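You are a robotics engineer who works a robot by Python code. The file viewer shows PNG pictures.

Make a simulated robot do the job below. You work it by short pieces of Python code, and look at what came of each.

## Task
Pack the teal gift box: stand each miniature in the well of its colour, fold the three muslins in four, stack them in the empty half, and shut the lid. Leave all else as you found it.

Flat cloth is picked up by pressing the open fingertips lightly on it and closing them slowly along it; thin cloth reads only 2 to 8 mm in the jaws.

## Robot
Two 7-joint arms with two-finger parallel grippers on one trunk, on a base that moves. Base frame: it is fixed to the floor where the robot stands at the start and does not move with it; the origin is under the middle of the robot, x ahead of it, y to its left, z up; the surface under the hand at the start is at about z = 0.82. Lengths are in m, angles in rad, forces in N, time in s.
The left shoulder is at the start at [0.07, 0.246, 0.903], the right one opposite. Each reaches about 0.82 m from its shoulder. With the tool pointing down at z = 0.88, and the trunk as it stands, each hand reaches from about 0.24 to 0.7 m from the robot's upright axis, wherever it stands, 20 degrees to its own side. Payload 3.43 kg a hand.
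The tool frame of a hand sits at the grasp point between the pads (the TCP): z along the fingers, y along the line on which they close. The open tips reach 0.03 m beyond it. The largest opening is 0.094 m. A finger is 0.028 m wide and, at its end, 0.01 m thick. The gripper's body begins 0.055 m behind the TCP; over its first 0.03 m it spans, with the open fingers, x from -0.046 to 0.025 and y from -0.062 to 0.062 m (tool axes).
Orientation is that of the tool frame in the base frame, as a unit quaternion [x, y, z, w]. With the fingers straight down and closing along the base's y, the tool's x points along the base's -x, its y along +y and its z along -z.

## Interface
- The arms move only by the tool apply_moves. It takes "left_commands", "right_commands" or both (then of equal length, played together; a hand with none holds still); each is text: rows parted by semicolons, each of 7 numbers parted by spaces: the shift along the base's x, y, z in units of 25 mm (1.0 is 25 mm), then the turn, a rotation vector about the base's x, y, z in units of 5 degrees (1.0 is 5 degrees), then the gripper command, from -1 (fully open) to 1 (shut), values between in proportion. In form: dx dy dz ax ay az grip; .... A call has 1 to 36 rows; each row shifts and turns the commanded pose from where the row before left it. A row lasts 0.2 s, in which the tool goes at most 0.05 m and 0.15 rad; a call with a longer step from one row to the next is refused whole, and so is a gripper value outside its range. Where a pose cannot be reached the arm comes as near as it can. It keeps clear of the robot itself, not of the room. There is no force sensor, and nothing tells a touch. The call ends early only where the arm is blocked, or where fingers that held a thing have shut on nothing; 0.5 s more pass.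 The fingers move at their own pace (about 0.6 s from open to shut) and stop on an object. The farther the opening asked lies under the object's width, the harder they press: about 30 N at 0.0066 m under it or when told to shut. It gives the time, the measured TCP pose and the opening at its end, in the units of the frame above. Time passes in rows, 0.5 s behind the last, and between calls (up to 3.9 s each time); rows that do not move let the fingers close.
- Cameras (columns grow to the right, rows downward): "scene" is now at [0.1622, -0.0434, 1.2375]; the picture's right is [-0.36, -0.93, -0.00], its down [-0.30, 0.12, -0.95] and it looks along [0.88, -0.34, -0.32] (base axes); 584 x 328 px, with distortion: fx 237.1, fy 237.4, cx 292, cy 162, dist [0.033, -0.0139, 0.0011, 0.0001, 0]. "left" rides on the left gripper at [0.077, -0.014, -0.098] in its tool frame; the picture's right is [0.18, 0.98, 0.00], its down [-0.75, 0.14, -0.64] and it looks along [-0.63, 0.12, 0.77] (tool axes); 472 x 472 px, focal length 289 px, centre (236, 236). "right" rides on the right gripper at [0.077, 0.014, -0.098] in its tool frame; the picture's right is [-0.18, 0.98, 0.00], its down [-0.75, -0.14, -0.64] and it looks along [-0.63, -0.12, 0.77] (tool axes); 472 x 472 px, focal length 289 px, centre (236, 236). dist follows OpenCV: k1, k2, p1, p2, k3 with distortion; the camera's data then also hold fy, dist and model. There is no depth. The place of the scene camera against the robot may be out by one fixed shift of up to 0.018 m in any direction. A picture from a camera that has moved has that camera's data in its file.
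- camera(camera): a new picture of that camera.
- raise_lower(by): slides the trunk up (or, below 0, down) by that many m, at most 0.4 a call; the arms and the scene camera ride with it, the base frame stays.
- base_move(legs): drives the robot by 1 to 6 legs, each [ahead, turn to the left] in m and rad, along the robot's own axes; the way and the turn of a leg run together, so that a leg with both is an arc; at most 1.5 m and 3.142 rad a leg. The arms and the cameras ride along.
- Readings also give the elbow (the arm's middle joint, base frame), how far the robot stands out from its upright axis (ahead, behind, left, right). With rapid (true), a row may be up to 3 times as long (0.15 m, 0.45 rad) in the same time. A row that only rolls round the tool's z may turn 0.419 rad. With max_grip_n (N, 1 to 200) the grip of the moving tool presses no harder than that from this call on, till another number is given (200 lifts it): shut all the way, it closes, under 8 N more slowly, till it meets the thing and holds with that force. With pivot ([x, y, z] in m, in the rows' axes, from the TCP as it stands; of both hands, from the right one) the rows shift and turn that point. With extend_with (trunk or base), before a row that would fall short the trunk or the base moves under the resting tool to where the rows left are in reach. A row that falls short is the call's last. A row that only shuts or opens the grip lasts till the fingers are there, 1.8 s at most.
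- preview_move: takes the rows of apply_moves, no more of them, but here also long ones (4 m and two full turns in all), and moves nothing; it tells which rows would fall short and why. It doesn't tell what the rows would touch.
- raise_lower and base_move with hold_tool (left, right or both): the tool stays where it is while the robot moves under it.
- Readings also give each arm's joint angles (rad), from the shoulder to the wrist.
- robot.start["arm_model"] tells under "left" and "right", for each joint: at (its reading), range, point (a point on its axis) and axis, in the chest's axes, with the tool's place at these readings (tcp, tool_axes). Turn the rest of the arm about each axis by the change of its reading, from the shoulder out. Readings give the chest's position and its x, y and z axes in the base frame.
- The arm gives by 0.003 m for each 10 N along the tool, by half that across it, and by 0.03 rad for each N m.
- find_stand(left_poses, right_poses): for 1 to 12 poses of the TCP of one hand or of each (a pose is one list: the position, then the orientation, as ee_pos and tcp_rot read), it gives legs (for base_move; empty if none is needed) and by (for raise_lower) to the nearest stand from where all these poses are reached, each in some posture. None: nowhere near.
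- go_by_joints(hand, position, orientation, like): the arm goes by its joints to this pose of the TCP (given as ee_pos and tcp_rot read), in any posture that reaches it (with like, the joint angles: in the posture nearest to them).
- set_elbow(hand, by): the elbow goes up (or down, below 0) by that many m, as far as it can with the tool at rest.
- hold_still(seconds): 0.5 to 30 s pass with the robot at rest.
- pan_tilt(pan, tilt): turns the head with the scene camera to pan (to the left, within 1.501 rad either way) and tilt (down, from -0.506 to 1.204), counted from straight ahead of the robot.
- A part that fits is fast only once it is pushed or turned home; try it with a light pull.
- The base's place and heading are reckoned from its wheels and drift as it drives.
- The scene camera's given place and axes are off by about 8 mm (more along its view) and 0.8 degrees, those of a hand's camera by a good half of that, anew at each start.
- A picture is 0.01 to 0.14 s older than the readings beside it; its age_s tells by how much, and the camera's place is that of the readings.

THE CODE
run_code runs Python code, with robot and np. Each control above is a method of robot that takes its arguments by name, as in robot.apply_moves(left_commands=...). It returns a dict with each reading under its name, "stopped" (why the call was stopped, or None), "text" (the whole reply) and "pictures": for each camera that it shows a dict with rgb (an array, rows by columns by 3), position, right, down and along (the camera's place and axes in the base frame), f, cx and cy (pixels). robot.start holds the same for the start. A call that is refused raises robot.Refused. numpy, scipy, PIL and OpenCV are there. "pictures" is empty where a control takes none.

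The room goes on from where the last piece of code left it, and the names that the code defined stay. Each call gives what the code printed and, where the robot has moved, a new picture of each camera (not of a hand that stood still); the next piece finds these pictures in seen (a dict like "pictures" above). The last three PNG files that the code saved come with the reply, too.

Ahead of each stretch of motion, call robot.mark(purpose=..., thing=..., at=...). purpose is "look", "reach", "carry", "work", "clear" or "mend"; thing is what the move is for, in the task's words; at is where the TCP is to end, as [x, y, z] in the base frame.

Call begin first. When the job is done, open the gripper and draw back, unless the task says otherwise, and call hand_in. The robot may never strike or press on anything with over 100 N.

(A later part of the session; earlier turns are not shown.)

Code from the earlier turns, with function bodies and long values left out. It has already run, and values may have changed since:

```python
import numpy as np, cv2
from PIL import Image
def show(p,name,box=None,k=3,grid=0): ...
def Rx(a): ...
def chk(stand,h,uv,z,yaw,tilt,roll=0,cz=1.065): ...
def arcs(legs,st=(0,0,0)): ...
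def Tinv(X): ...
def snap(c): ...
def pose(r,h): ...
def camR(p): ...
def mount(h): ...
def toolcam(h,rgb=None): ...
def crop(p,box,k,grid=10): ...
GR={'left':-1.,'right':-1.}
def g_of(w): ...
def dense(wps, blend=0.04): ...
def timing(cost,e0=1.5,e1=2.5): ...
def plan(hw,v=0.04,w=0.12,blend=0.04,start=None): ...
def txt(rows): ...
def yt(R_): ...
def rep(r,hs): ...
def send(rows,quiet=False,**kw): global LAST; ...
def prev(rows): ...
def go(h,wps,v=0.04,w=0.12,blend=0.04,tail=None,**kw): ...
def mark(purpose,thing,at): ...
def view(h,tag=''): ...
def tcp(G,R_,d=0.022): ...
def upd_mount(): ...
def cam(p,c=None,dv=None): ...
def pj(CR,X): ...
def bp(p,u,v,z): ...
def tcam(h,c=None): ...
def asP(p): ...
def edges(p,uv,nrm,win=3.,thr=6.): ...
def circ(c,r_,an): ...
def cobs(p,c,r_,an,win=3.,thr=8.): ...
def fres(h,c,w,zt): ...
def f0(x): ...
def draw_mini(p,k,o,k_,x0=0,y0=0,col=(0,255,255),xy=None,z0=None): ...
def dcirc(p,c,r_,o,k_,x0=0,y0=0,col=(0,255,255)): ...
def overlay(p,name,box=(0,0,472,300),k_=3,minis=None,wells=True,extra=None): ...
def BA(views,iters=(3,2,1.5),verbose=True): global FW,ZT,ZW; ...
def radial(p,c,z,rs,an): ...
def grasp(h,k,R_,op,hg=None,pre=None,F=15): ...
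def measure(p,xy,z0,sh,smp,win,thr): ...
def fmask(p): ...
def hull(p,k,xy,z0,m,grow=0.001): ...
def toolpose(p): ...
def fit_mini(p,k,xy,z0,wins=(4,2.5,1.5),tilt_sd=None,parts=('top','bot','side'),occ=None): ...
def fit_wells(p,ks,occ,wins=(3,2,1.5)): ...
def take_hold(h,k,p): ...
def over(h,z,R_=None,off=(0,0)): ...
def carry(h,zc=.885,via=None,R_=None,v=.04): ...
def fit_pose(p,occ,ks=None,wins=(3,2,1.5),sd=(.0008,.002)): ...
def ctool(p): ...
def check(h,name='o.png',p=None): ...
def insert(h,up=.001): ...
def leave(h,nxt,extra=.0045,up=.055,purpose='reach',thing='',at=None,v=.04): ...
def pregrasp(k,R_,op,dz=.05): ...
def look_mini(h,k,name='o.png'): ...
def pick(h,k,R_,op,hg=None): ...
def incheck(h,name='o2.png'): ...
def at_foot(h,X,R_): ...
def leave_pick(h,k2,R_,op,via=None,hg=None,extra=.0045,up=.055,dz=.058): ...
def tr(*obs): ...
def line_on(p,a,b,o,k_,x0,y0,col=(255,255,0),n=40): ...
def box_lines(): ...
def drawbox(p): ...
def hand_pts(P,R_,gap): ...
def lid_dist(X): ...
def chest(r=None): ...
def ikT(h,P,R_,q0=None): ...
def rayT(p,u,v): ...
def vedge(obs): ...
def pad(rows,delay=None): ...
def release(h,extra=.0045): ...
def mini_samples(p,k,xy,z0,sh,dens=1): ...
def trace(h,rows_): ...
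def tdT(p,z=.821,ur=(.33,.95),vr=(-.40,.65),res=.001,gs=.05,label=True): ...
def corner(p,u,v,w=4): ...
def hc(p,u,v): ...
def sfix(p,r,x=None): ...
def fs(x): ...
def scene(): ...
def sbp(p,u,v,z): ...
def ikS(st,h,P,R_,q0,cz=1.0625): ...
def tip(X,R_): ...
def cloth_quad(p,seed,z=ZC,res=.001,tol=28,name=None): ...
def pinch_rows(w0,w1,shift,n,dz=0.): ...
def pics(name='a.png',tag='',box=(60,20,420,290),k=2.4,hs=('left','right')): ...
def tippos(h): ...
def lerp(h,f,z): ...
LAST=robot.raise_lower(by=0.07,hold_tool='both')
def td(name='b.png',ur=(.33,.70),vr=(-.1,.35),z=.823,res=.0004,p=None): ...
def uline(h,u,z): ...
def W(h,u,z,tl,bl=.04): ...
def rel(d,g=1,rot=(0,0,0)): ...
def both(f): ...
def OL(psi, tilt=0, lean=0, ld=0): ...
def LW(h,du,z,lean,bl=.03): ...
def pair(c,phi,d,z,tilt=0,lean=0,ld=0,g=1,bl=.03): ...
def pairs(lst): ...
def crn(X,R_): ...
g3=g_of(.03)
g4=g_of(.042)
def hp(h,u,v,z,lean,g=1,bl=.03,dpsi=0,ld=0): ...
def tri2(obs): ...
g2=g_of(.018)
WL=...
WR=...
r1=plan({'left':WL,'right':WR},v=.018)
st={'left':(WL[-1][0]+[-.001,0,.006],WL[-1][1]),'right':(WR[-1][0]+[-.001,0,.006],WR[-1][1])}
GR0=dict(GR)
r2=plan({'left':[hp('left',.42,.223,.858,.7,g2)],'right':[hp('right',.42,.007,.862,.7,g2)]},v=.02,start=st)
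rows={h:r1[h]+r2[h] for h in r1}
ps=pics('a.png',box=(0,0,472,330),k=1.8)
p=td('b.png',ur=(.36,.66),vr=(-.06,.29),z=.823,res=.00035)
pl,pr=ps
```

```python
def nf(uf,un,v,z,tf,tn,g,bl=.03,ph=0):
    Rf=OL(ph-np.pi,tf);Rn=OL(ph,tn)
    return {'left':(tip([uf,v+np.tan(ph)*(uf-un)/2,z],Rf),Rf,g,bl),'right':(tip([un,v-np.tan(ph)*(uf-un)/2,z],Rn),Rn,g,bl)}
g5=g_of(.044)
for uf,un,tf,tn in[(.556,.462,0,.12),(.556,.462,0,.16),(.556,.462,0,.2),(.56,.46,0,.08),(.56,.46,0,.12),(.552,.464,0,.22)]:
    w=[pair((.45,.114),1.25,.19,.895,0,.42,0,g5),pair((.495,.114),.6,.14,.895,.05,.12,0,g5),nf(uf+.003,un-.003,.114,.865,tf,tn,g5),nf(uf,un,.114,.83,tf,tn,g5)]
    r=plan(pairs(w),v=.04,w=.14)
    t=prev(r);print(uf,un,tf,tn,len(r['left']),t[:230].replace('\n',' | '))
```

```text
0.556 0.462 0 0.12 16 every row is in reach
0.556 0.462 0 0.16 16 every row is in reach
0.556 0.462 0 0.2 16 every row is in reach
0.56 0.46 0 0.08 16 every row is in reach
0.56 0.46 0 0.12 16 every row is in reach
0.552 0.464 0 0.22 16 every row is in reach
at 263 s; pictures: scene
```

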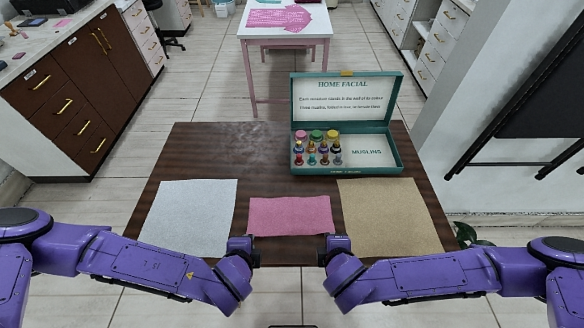

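```python
for uf,un,tf,tn in[(.535,.485,0,0),(.55,.465,0,0),(.556,.462,0,0),(.556,.462,0,.06)]:
    w=[pair((.45,.114),1.25,.19,.895,0,.42,0,g5),pair((.495,.114),.6,.14,.895,.05,.12,0,g5),nf(uf+.003,un-.003,.114,.865,tf,tn,g5),nf(uf,un,.114,.83,tf,tn,g5)]
    r=plan(pairs(w),v=.04,w=.14)
    t=prev(r);print(uf,un,tf,tn,len(r['left']),t[:330].replace('\n',' | '))
```

```text
0.535 0.485 0 0 16 left hand would fall short: row 15 (row 15: the arm would meet the other arm; short by 0.013 m and 0.0 rad; another posture of the arm reaches the last pose; with extend_with the robot looks for a place from which the rows are in reach) | right hand would fall short: row 13, 14, 15 (row 13: the arm would meet the other arm; short 
0.55 0.465 0 0 16 right hand would fall short: row 15, 16 (row 15: the arm would meet the other arm; short by 0.011 m and 0.0 rad; another posture of the arm reaches the last pose; with extend_with the robot looks for a place from which the rows are in reach)
0.556 0.462 0 0 16 every row is in reach
0.556 0.462 0 0.06 16 every row is in reach
at 263 s; pictures: scene
```

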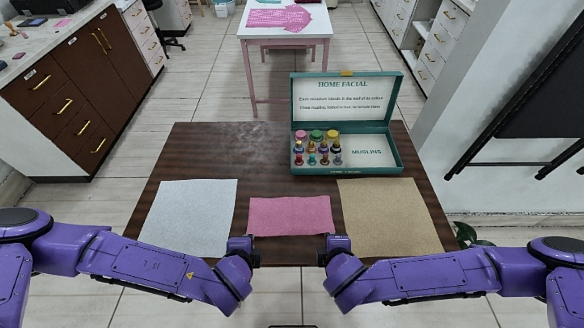

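```python
mark('reach','pink muslin',[.509,.114,.895])
w=[pair((.45,.114),1.25,.19,.895,0,.42,0,g5),pair((.495,.114),.6,.14,.895,.05,.12,0,g5),nf(.558,.46,.114,.865,0,.08,g5)]
r=plan(pairs(w),v=.04,w=.14);t=prev(r);print(t[:100])
if 'every row' in t:
    send(r)
    ps=pics('a.png',box=(0,0,472,330),k=1.8)
    ims=[tdT(p_,.824,(.41,.63),(-.04,.27),.0004) for p_ in ps]
    Image.fromarray(np.hstack(ims)).save('b.png')
    g_=cv2.GaussianBlur(np.hstack(ims)[...,0].astype(float),(0,0),3);m=np.median(g_[g_>140]);Image.fromarray(np.clip((g_-m)*5+128,0,255).astype(np.uint8)).save('c.png')
```

```text
every row is in reach
t 266.1 rows 15
  left [0.5581 0.1133 0.8946] yaw/tilt/roll [ 3.138 -0.004 -0.   ] gap 0.0438 q [ 1.36  0.23  1.44  1.34 -1.25 -1.62 -1.52] elb [0.39 0.4  1.16]
  right [0.4575 0.1137 0.8949] yaw/tilt/roll [0.    0.074 0.001] gap 0.0442 q [ 0.97  0.36  1.77  1.8  -1.52 -2.02  2.02] elb [ 0.35 -0.21  1.07]
at 266 s; pictures: scene, right, left, a.png, b.png, c.png
```

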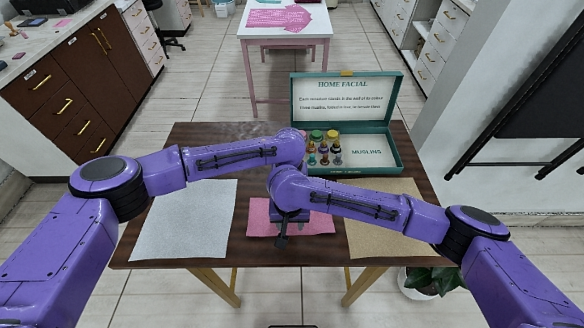

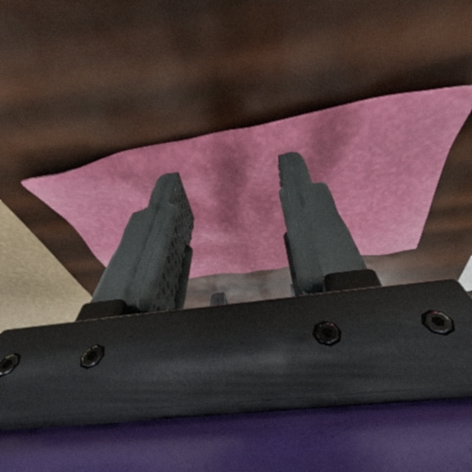

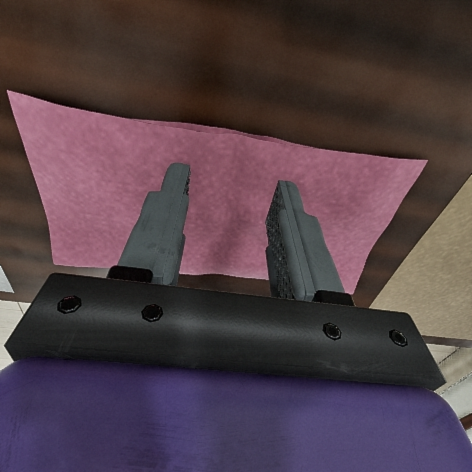

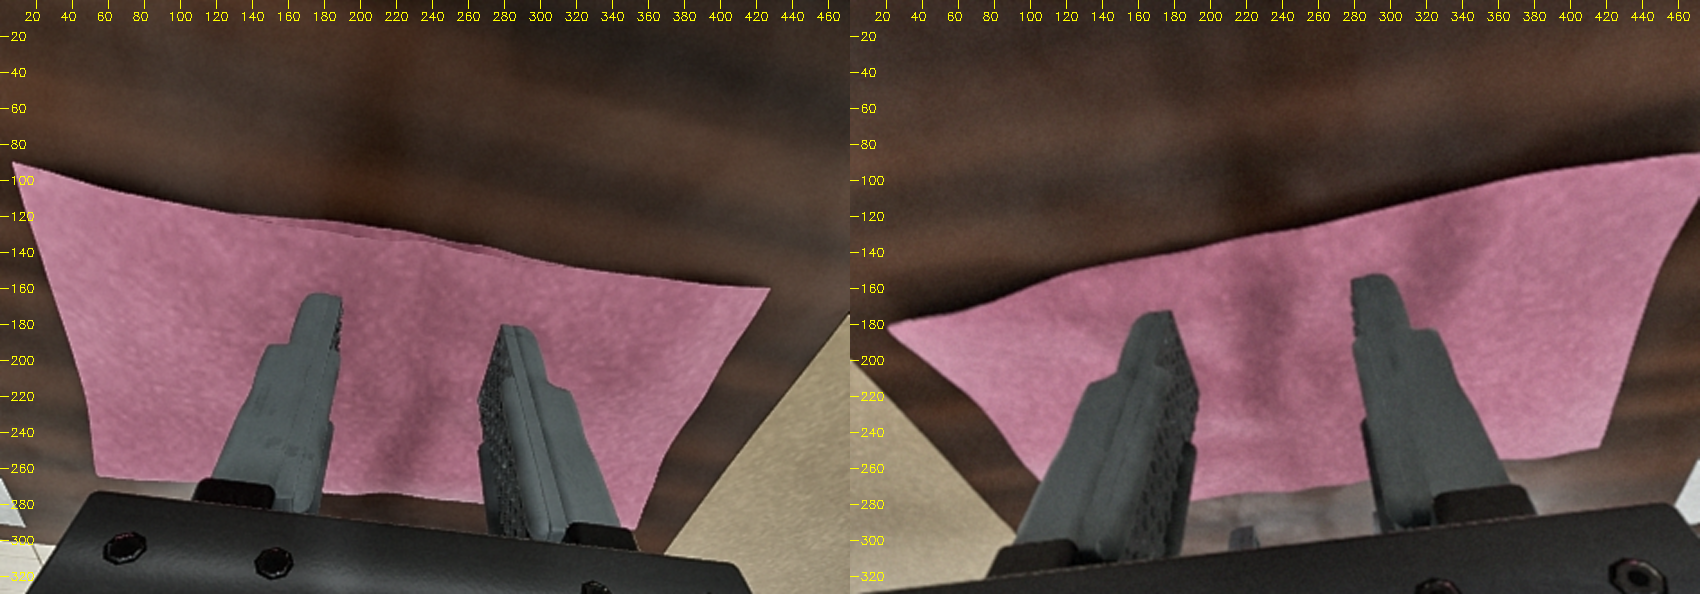

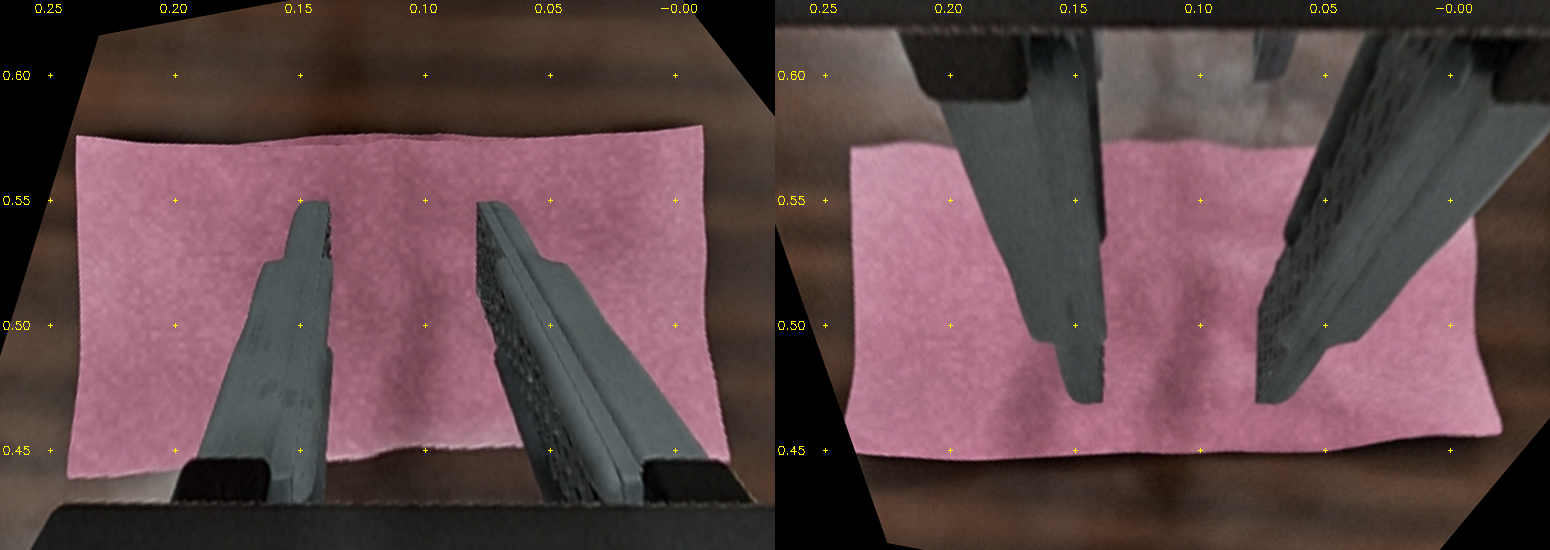

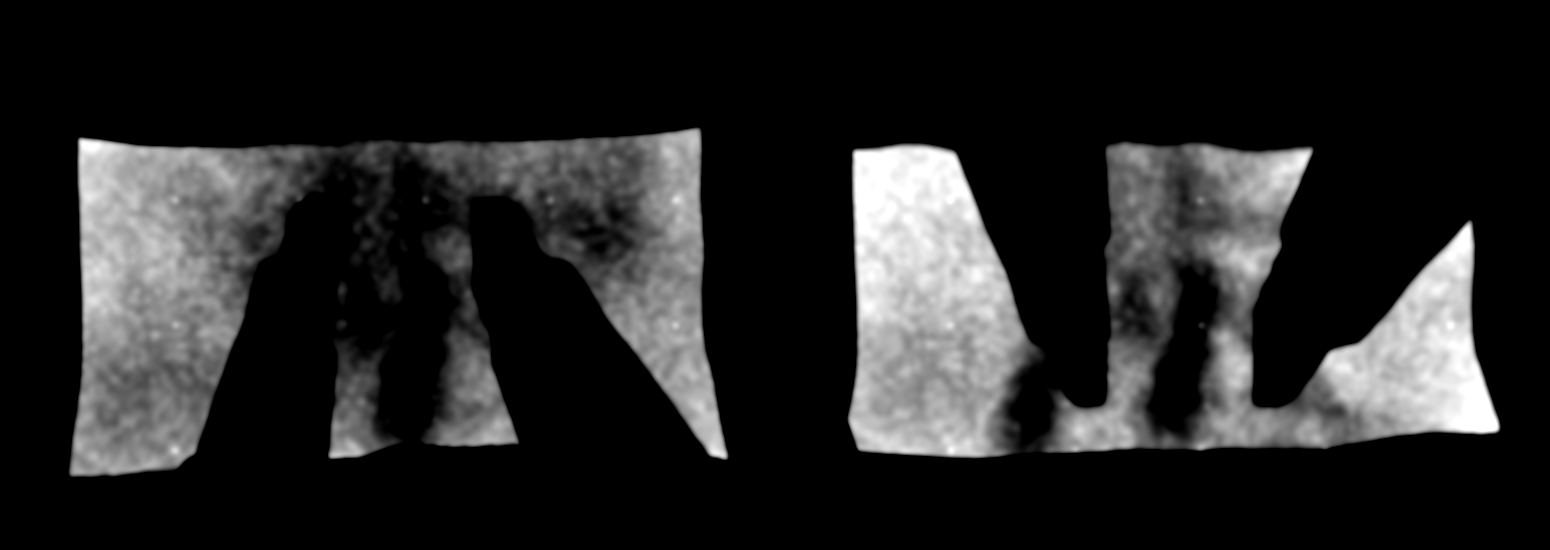

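```python
mark('reach','pink muslin',[.514,.114,.85])
a=nf(.565,.463,.114,.834,0,.02,g5,.006);b=nf(.565,.463,.114,.8193,0,.02,g5)
r=plan(pairs([a,b]),v=.018)
for w_ in np.linspace(.044,.012,8)[1:]:
    for h in r: r[h].append(rel([0,0,0],g_of(w_)))
for h in r: r[h].append(rel([0,0,0],1))
t=prev(r);print(t[:60])
if 'every row' in t:
    send(r);ps=pics('a.png',box=(0,0,472,330),k=1.8)
    Image.fromarray(np.hstack([crop(ps[0],(180,120,300,210),7,10),crop(ps[1],(170,110,290,200),7,10)])).save('b.png')
    print(tippos('left'),tippos('right'))
```

```text
every row is in reach
t 275.0 rows 13
  left [0.564  0.1138 0.8529] yaw/tilt/roll [ 3.14  -0.004  0.002] gap 0.0022 q [ 1.29  0.19  1.43  1.23 -1.32 -1.54 -1.6 ] elb [0.39 0.39 1.14]
  right [0.4623 0.1147 0.8514] yaw/tilt/roll [0.    0.03  0.002] gap 0.0022 q [ 0.92  0.33  1.75  1.68 -1.6  -1.92  1.9 ] elb [ 0.34 -0.2   1.05]
[0.5641 0.1137 0.8229] [0.4632 0.1147 0.8214]
at 275 s; pictures: scene, right, left, a.png, b.png
```

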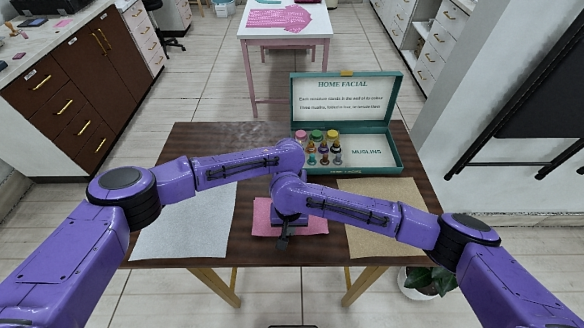

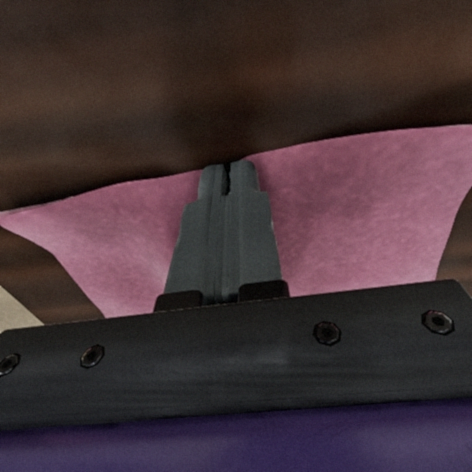

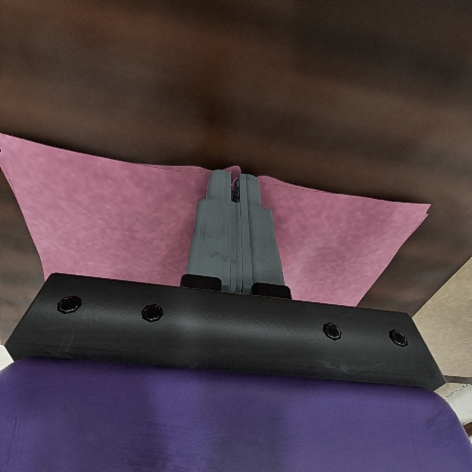

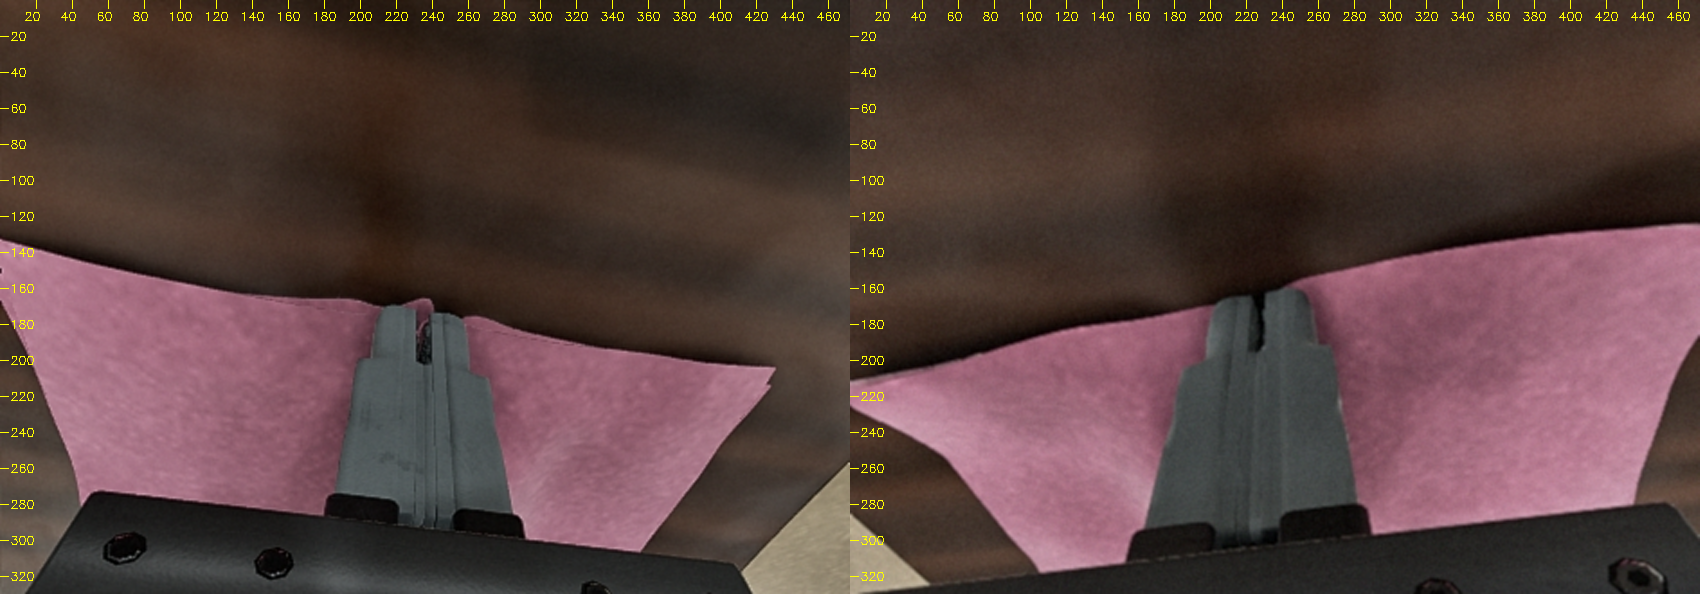

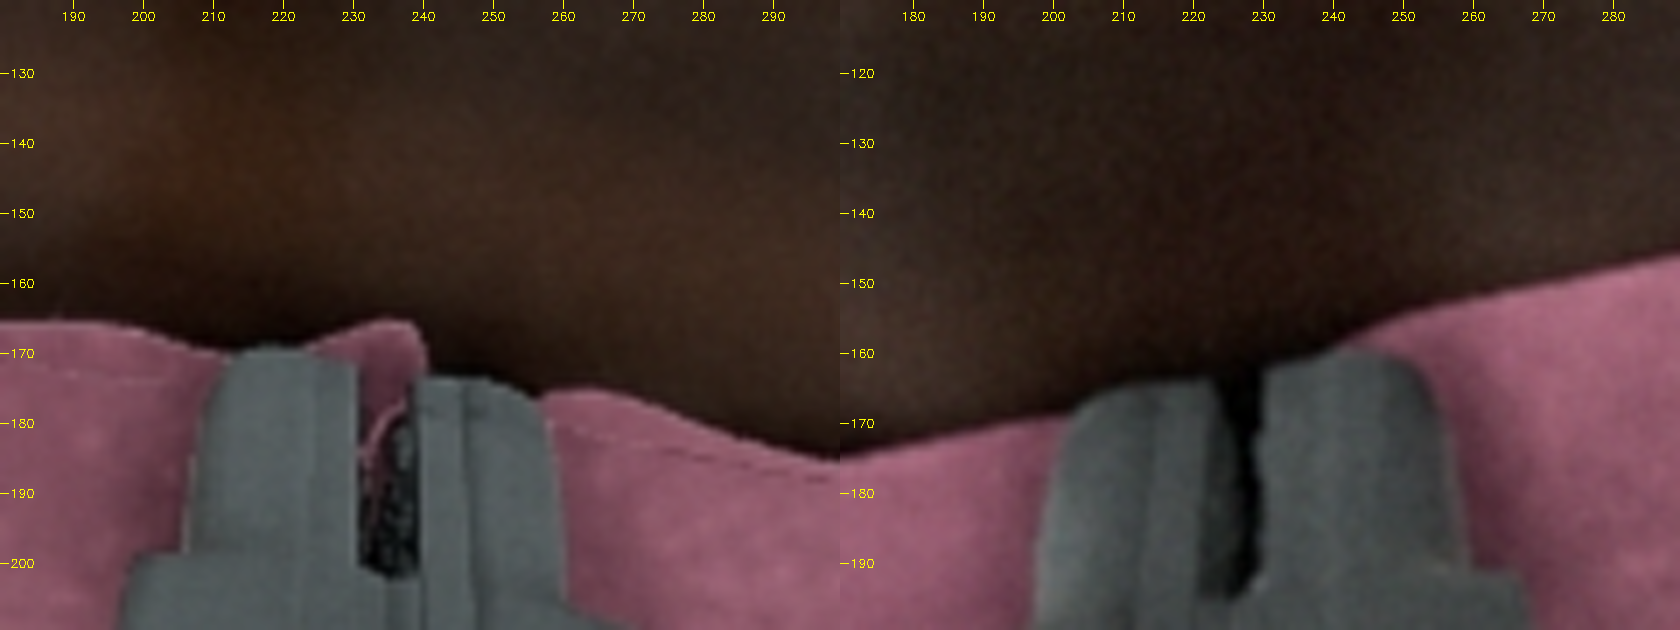

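```python
p=scene()
Image.fromarray(np.hstack([tdT(p_,.824,(.41,.63),(-.04,.27),.0005) for p_ in (ps[0],p,ps[1])])).save('b.png')
Image.fromarray(np.hstack([crop(ps[0],(0,110,90,220),7,10),crop(ps[0],(350,170,450,280),7,10)])).save('a.png')
```

```text
at 275 s; pictures: b.png, a.png
```

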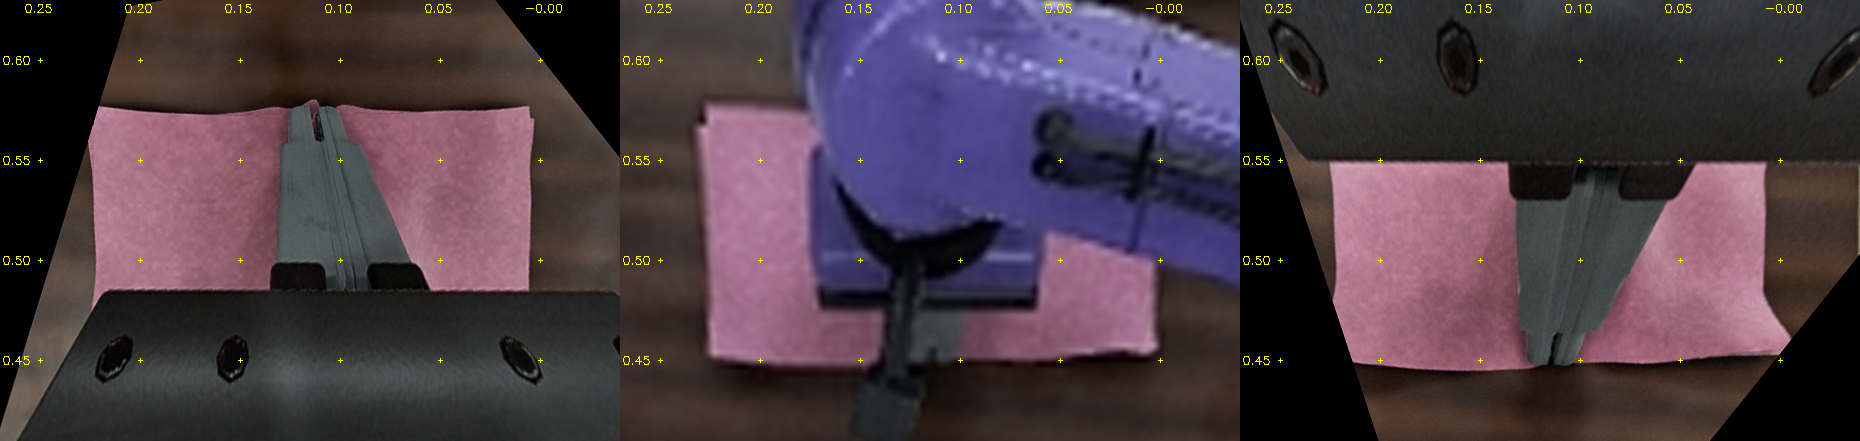

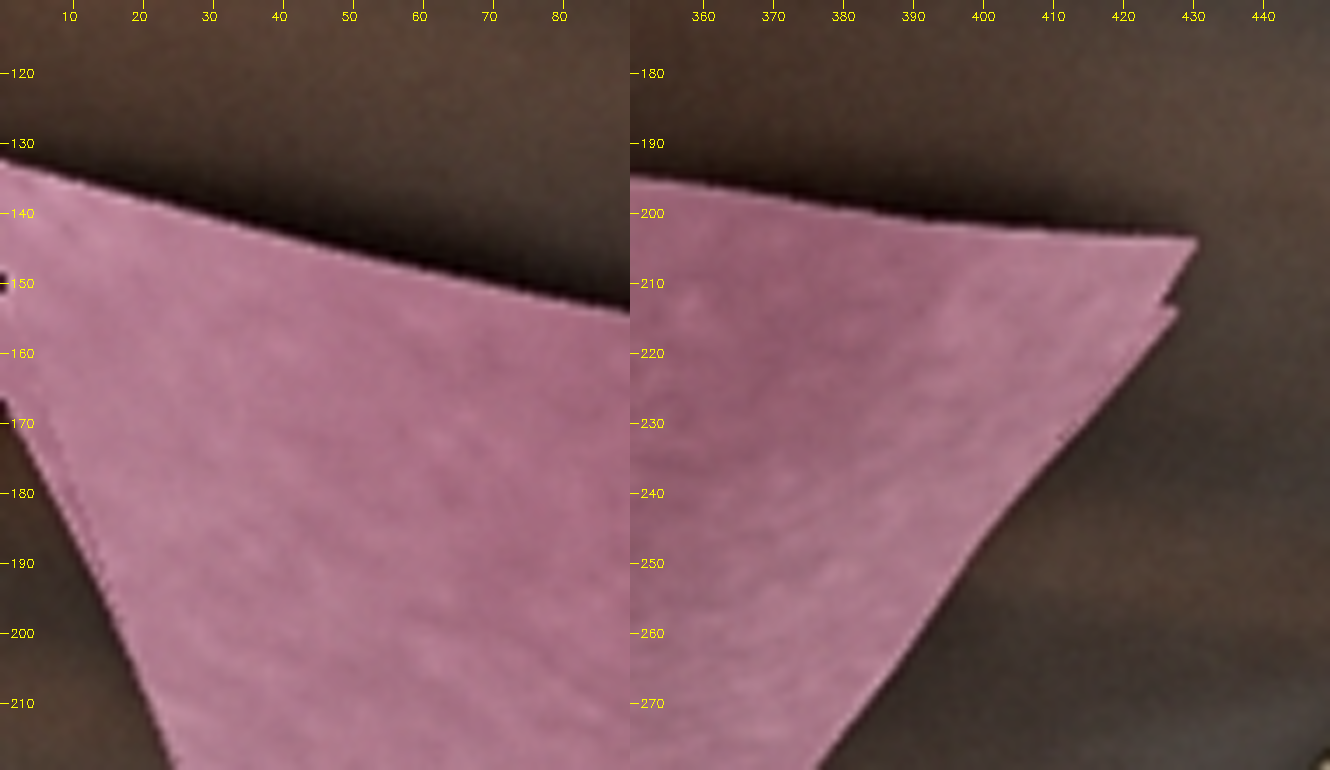

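```python
mark('work','pink muslin',[.514,.114,.895])
r=plan({h:[(pose(LAST,h)[0]+[0,0,.047],None,1)] for h in('left','right')},v=.02)
send(r);ps=pics('a.png',box=(0,0,472,330),k=1.8)
```

```text
t 276.6 rows 5
  left [0.5648 0.1144 0.8967] yaw/tilt/roll [3.14 0.   0.  ] gap 0.0022 q [ 1.37  0.22  1.44  1.31 -1.23 -1.62 -1.54] elb [0.39 0.39 1.16]
  right [0.4626 0.1138 0.8962] yaw/tilt/roll [ 0.     0.026 -0.001] gap 0.0022 q [ 0.99  0.34  1.78  1.75 -1.46 -2.02  1.99] elb [ 0.35 -0.2   1.07]
at 277 s; pictures: scene, right, left, a.png
```

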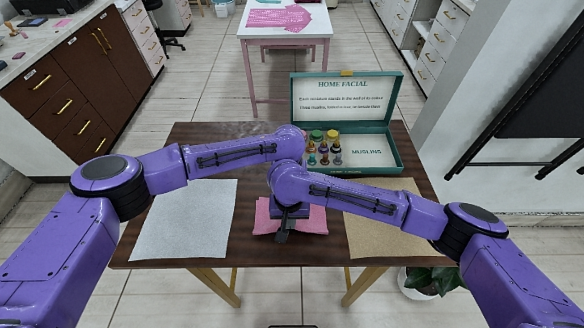

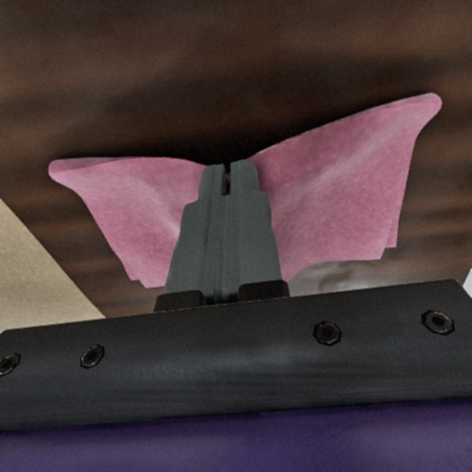

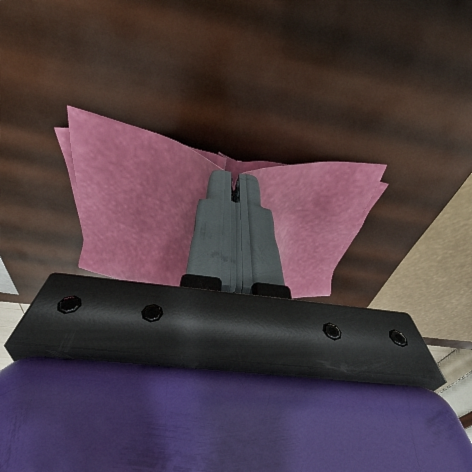

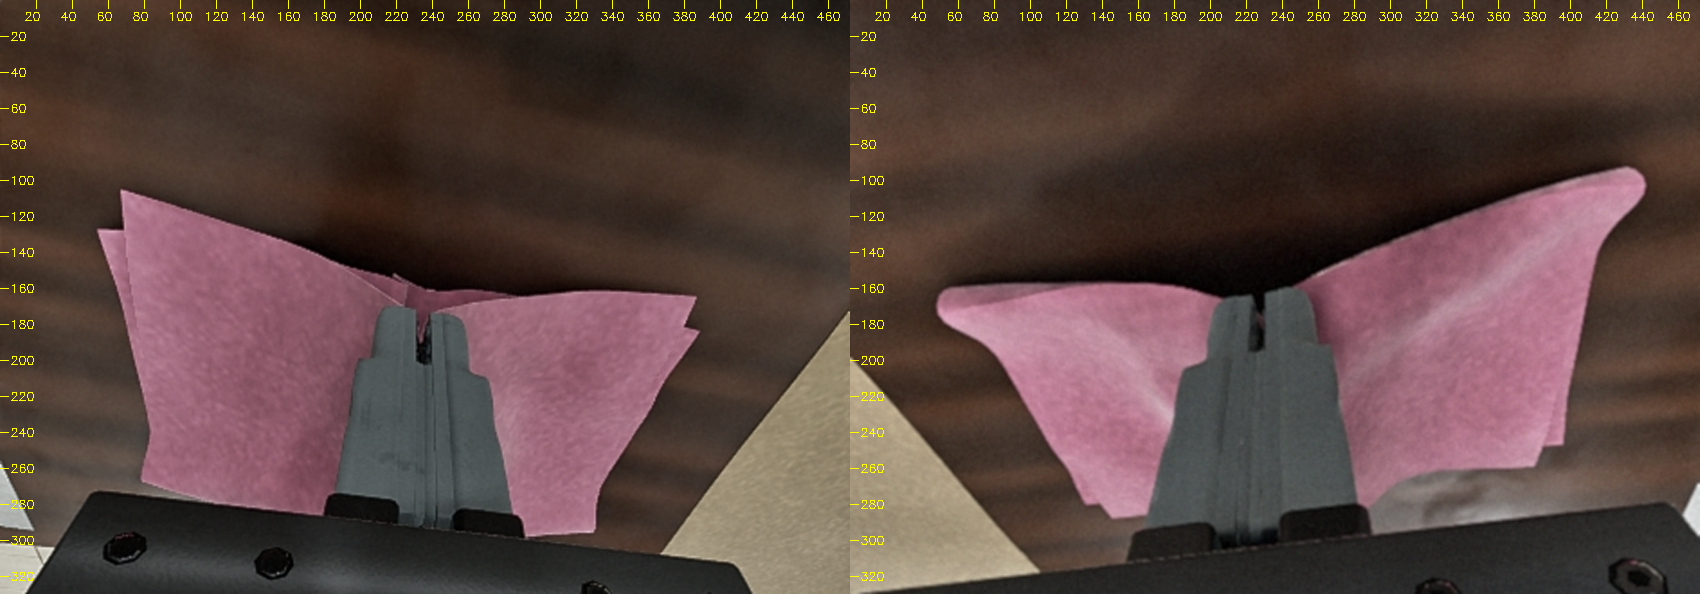

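```python
pl,pr=ps
Image.fromarray(np.hstack([crop(pl,(170,125,310,215),7,10),crop(pr,(190,140,270,230),7,10)])).save('a.png')
for z in(.824,.835,.845,.855): print(z,[np.round(bp(pl,*uv,z)[:2],4) for uv in[(220,153),(54,128),(388,183),(67,106),(387,165)]])
print(tri2([(pl,(54,128)),(pr,(396,247))]),tri2([(pl,(67,106)),(pr,(380,258))]))
print(tri2([(pl,(388,183)),(pr,(130,279))]),tri2([(pl,(387,165)),(pr,(145,287))]))
```

```text
0.824 [array([0.5663, 0.1215]), array([0.564 , 0.2212]), array([0.5657, 0.0054]), array([0.5785, 0.2113]), array([0.5779, 0.0129])]
0.835 [array([0.5713, 0.1219]), array([0.5691, 0.2152]), array([0.5707, 0.0131]), array([0.5826, 0.2059]), array([0.5821, 0.0201])]
0.845 [array([0.5758, 0.1222]), array([0.5737, 0.2098]), array([0.5753, 0.02  ]), array([0.5864, 0.2011]), array([0.586 , 0.0267])]
0.855 [array([0.5803, 0.1225]), array([0.5783, 0.2044]), array([0.5798, 0.027 ]), array([0.5902, 0.1962]), array([0.5898, 0.0332])]
(array([0.5636, 0.2219, 0.8234]), [0.0004, 0.0004]) (array([0.5772, 0.2132, 0.8207]), [0.0003, 0.0003])
(array([0.5643, 0.0036, 0.8205]), [0.0005, 0.0005]) (array([0.5769, 0.0119, 0.8208]), [0.0009, 0.0009])
at 277 s; pictures: a.png
```

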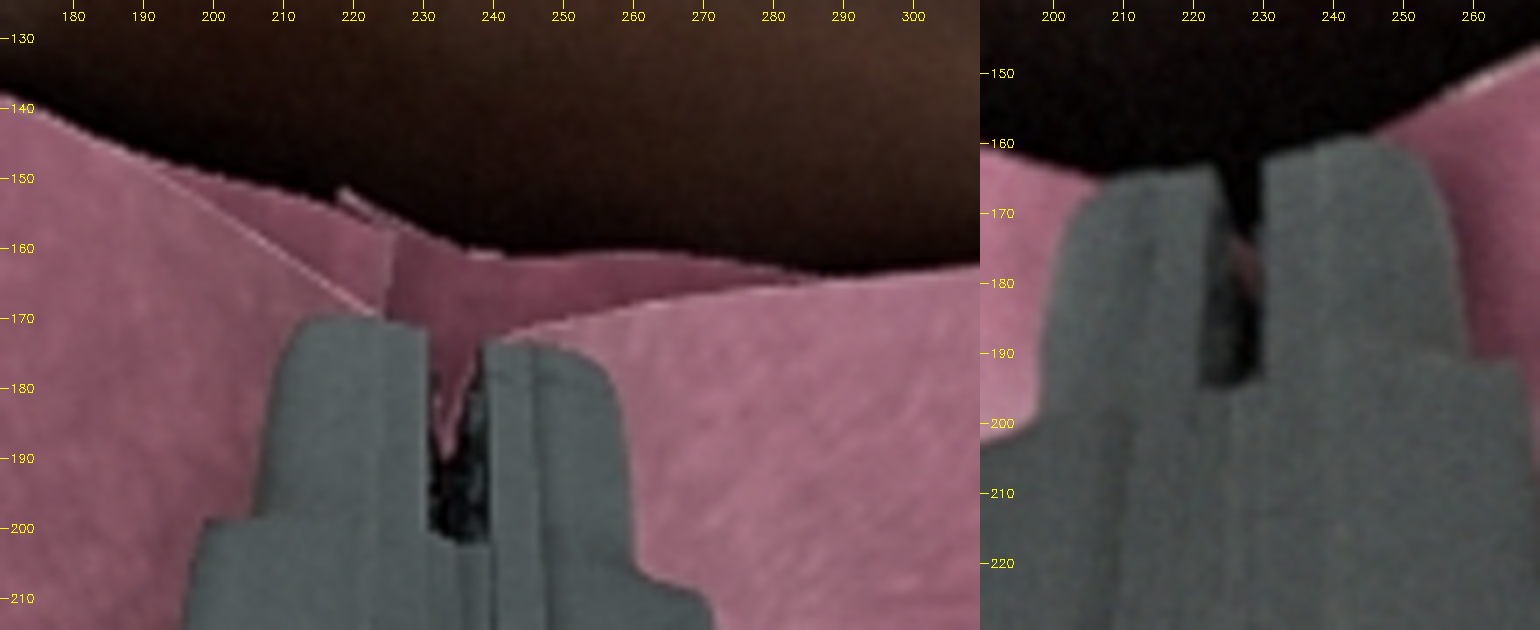

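```python
mark('mend','pink muslin',[.557,.114,.88])
g36=g_of(.036)
a=nf(.528,.463,.114,.852,.17,.22,1);a['right']=(tip([.463,.114,.866],a['right'][1]),a['right'][1],1)
r1=plan(pairs([a]),v=.02,w=.08)
r1['left'].append(rel([0,0,.003],g36));r1['right'].append(rel([0,0,0],1))
st={'left':(a['left'][0]+[0,0,.003],a['left'][1]),'right':a['right'][:2]}
b=nf(.545,.463,.114,.868,.10,.22,g36,.012);c=nf(.557,.463,.114,.852,0,.1,g36)
Rn=OL(0,.1)
GR0=dict(GR);GR['left']=g36
r2=plan({'left':[b['left'],c['left']],'right':[a['right'],(tip([.463,.114,.866],Rn),Rn,1)]},v=.02,w=.08,start=st);GR.update(GR0)
rows={h:r1[h]+r2[h] for h in r1}
t=prev(rows);print(len(rows['left']),t[:300])
if 'every row' in t:
    send(rows);ps=pics('a.png',box=(0,0,472,330),k=1.8)
    Image.fromarray(tdT(ps[0],.824,(.48,.62),(-.02,.25),.0002)).save('b.png')
```

```text
11 every row is in reach
t 279.4 rows 11
  left [0.5568 0.1137 0.8818] yaw/tilt/roll [-3.139  0.004  0.   ] gap 0.0362 q [ 1.34  0.23  1.44  1.32 -1.27 -1.61 -1.53] elb [0.39 0.4  1.15]
  right [0.4598 0.1143 0.8954] yaw/tilt/roll [ 0.     0.101 -0.   ] gap 0.0022 q [ 0.97  0.36  1.77  1.8  -1.55 -2.02  2.02] elb [ 0.35 -0.21  1.07]
at 279 s; pictures: scene, right, left, a.png, b.png
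```

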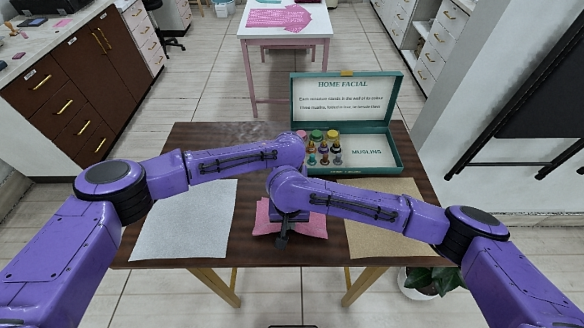

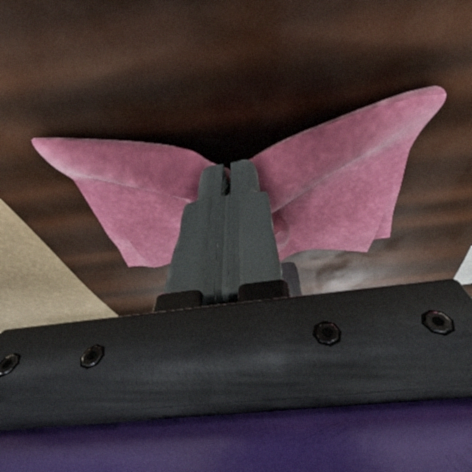

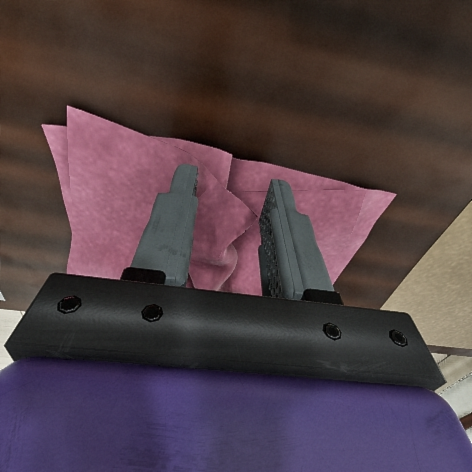

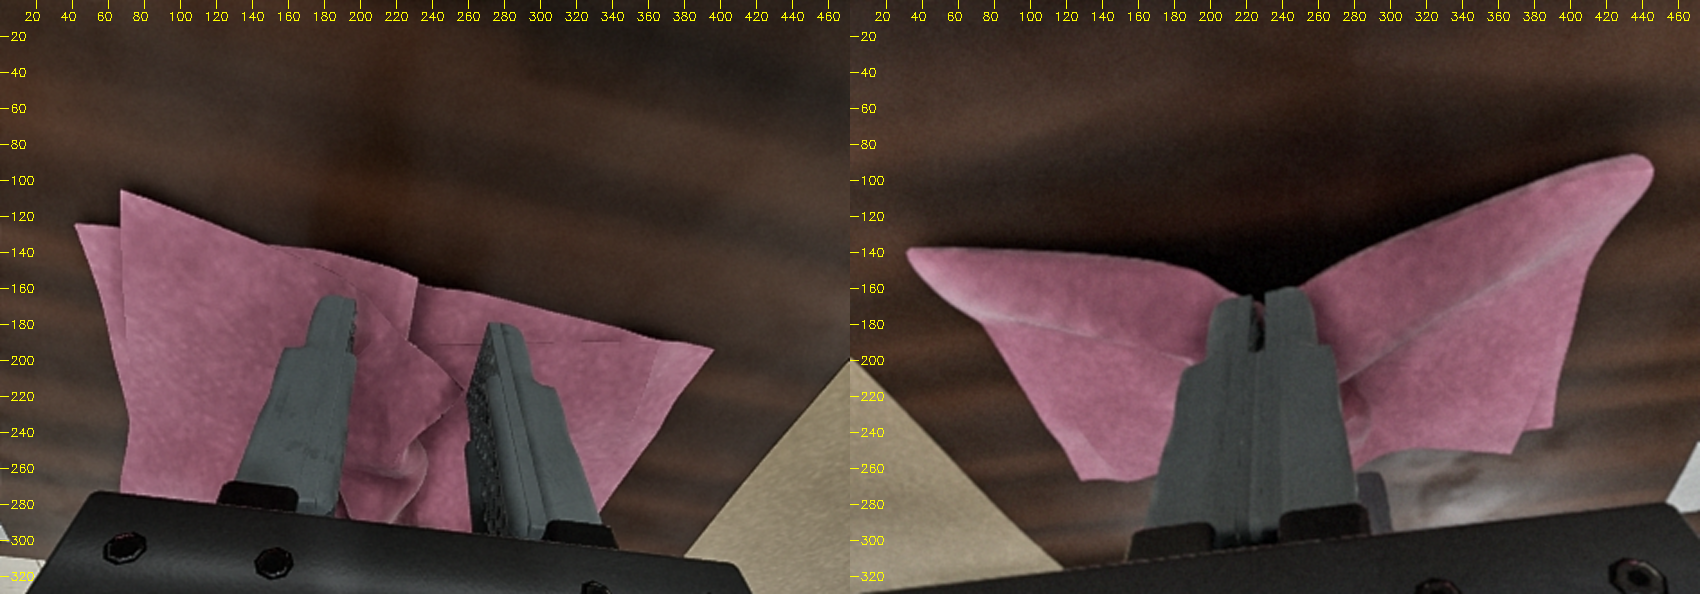

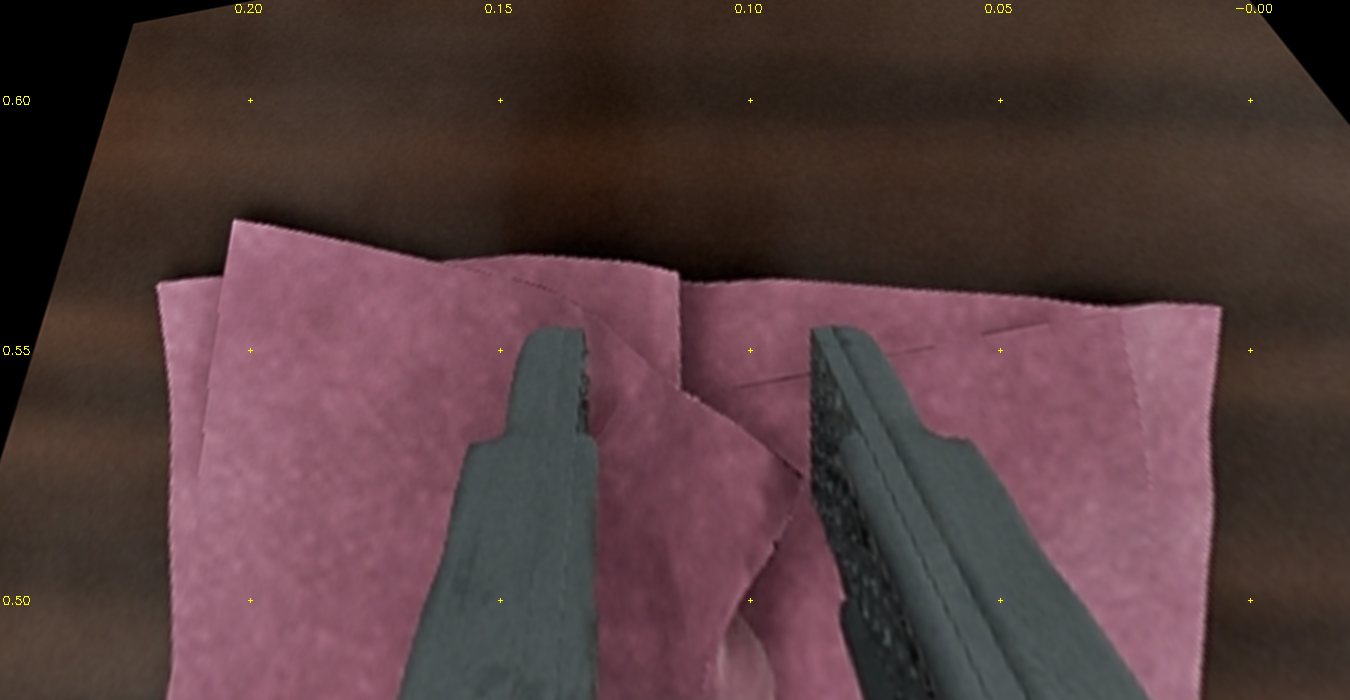

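```python
mark('mend','pink muslin',[.455,.114,.89])
PR,RR=pose(LAST,'right');PL,RL=pose(LAST,'left')
r1=plan({'right':[(PR+[0,0,-.026],None,1)],'left':[(PL+[.003,.003,.02],None,g4)]},v=.02)
r1['right'].append(rel([0,0,0],g3));r1['left'].append(rel([0,0,.003],g4))
st={'right':(PR+[0,0,-.026],RR),'left':(PL+[.003,.003,.023],RL)}
w=[pair((.51,.114),.1,.105,.88,.06,g=g4),pair((.485,.114),.75,.135,.887,.04,g=g4),pair((.462,.114),1.35,.16,.88,0,g=g4),pair((.458,.114),np.pi/2,.17,.865,0,g=g4)]
r2=plan(pairs(w),v=.04,w=.14,start=st)
rows={h:r1[h]+r2[h] for h in r1}
t=prev(rows);print(len(rows['left']),t[:300])
if 'every row' in t:
    send(rows);ps=pics('a.png',box=(0,0,472,330),k=1.8);p=scene()
    Image.fromarray(np.hstack([tdT(p_,.824,(.40,.62),(-.04,.27),.0005) for p_ in (ps[0],p,ps[1])])).save('b.png')
```

```text
19 every row is in reach
t 283.6 rows 19
  right [0.4576 0.0296 0.8953] yaw/tilt/roll [1.57  0.001 0.002] gap 0.0422 q [ 0.86  0.59  1.92  1.93 -1.43 -2.07  0.33] elb [ 0.31 -0.27  1.06]
  left [0.4587 0.1993 0.8956] yaw/tilt/roll [-1.57  0.    0.  ] gap 0.0422 q [ 1.55  0.6   1.19  1.93 -1.32 -1.44  0.21] elb [0.37 0.5  1.21]
at 284 s; pictures: scene, right, left, a.png, b.png
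```

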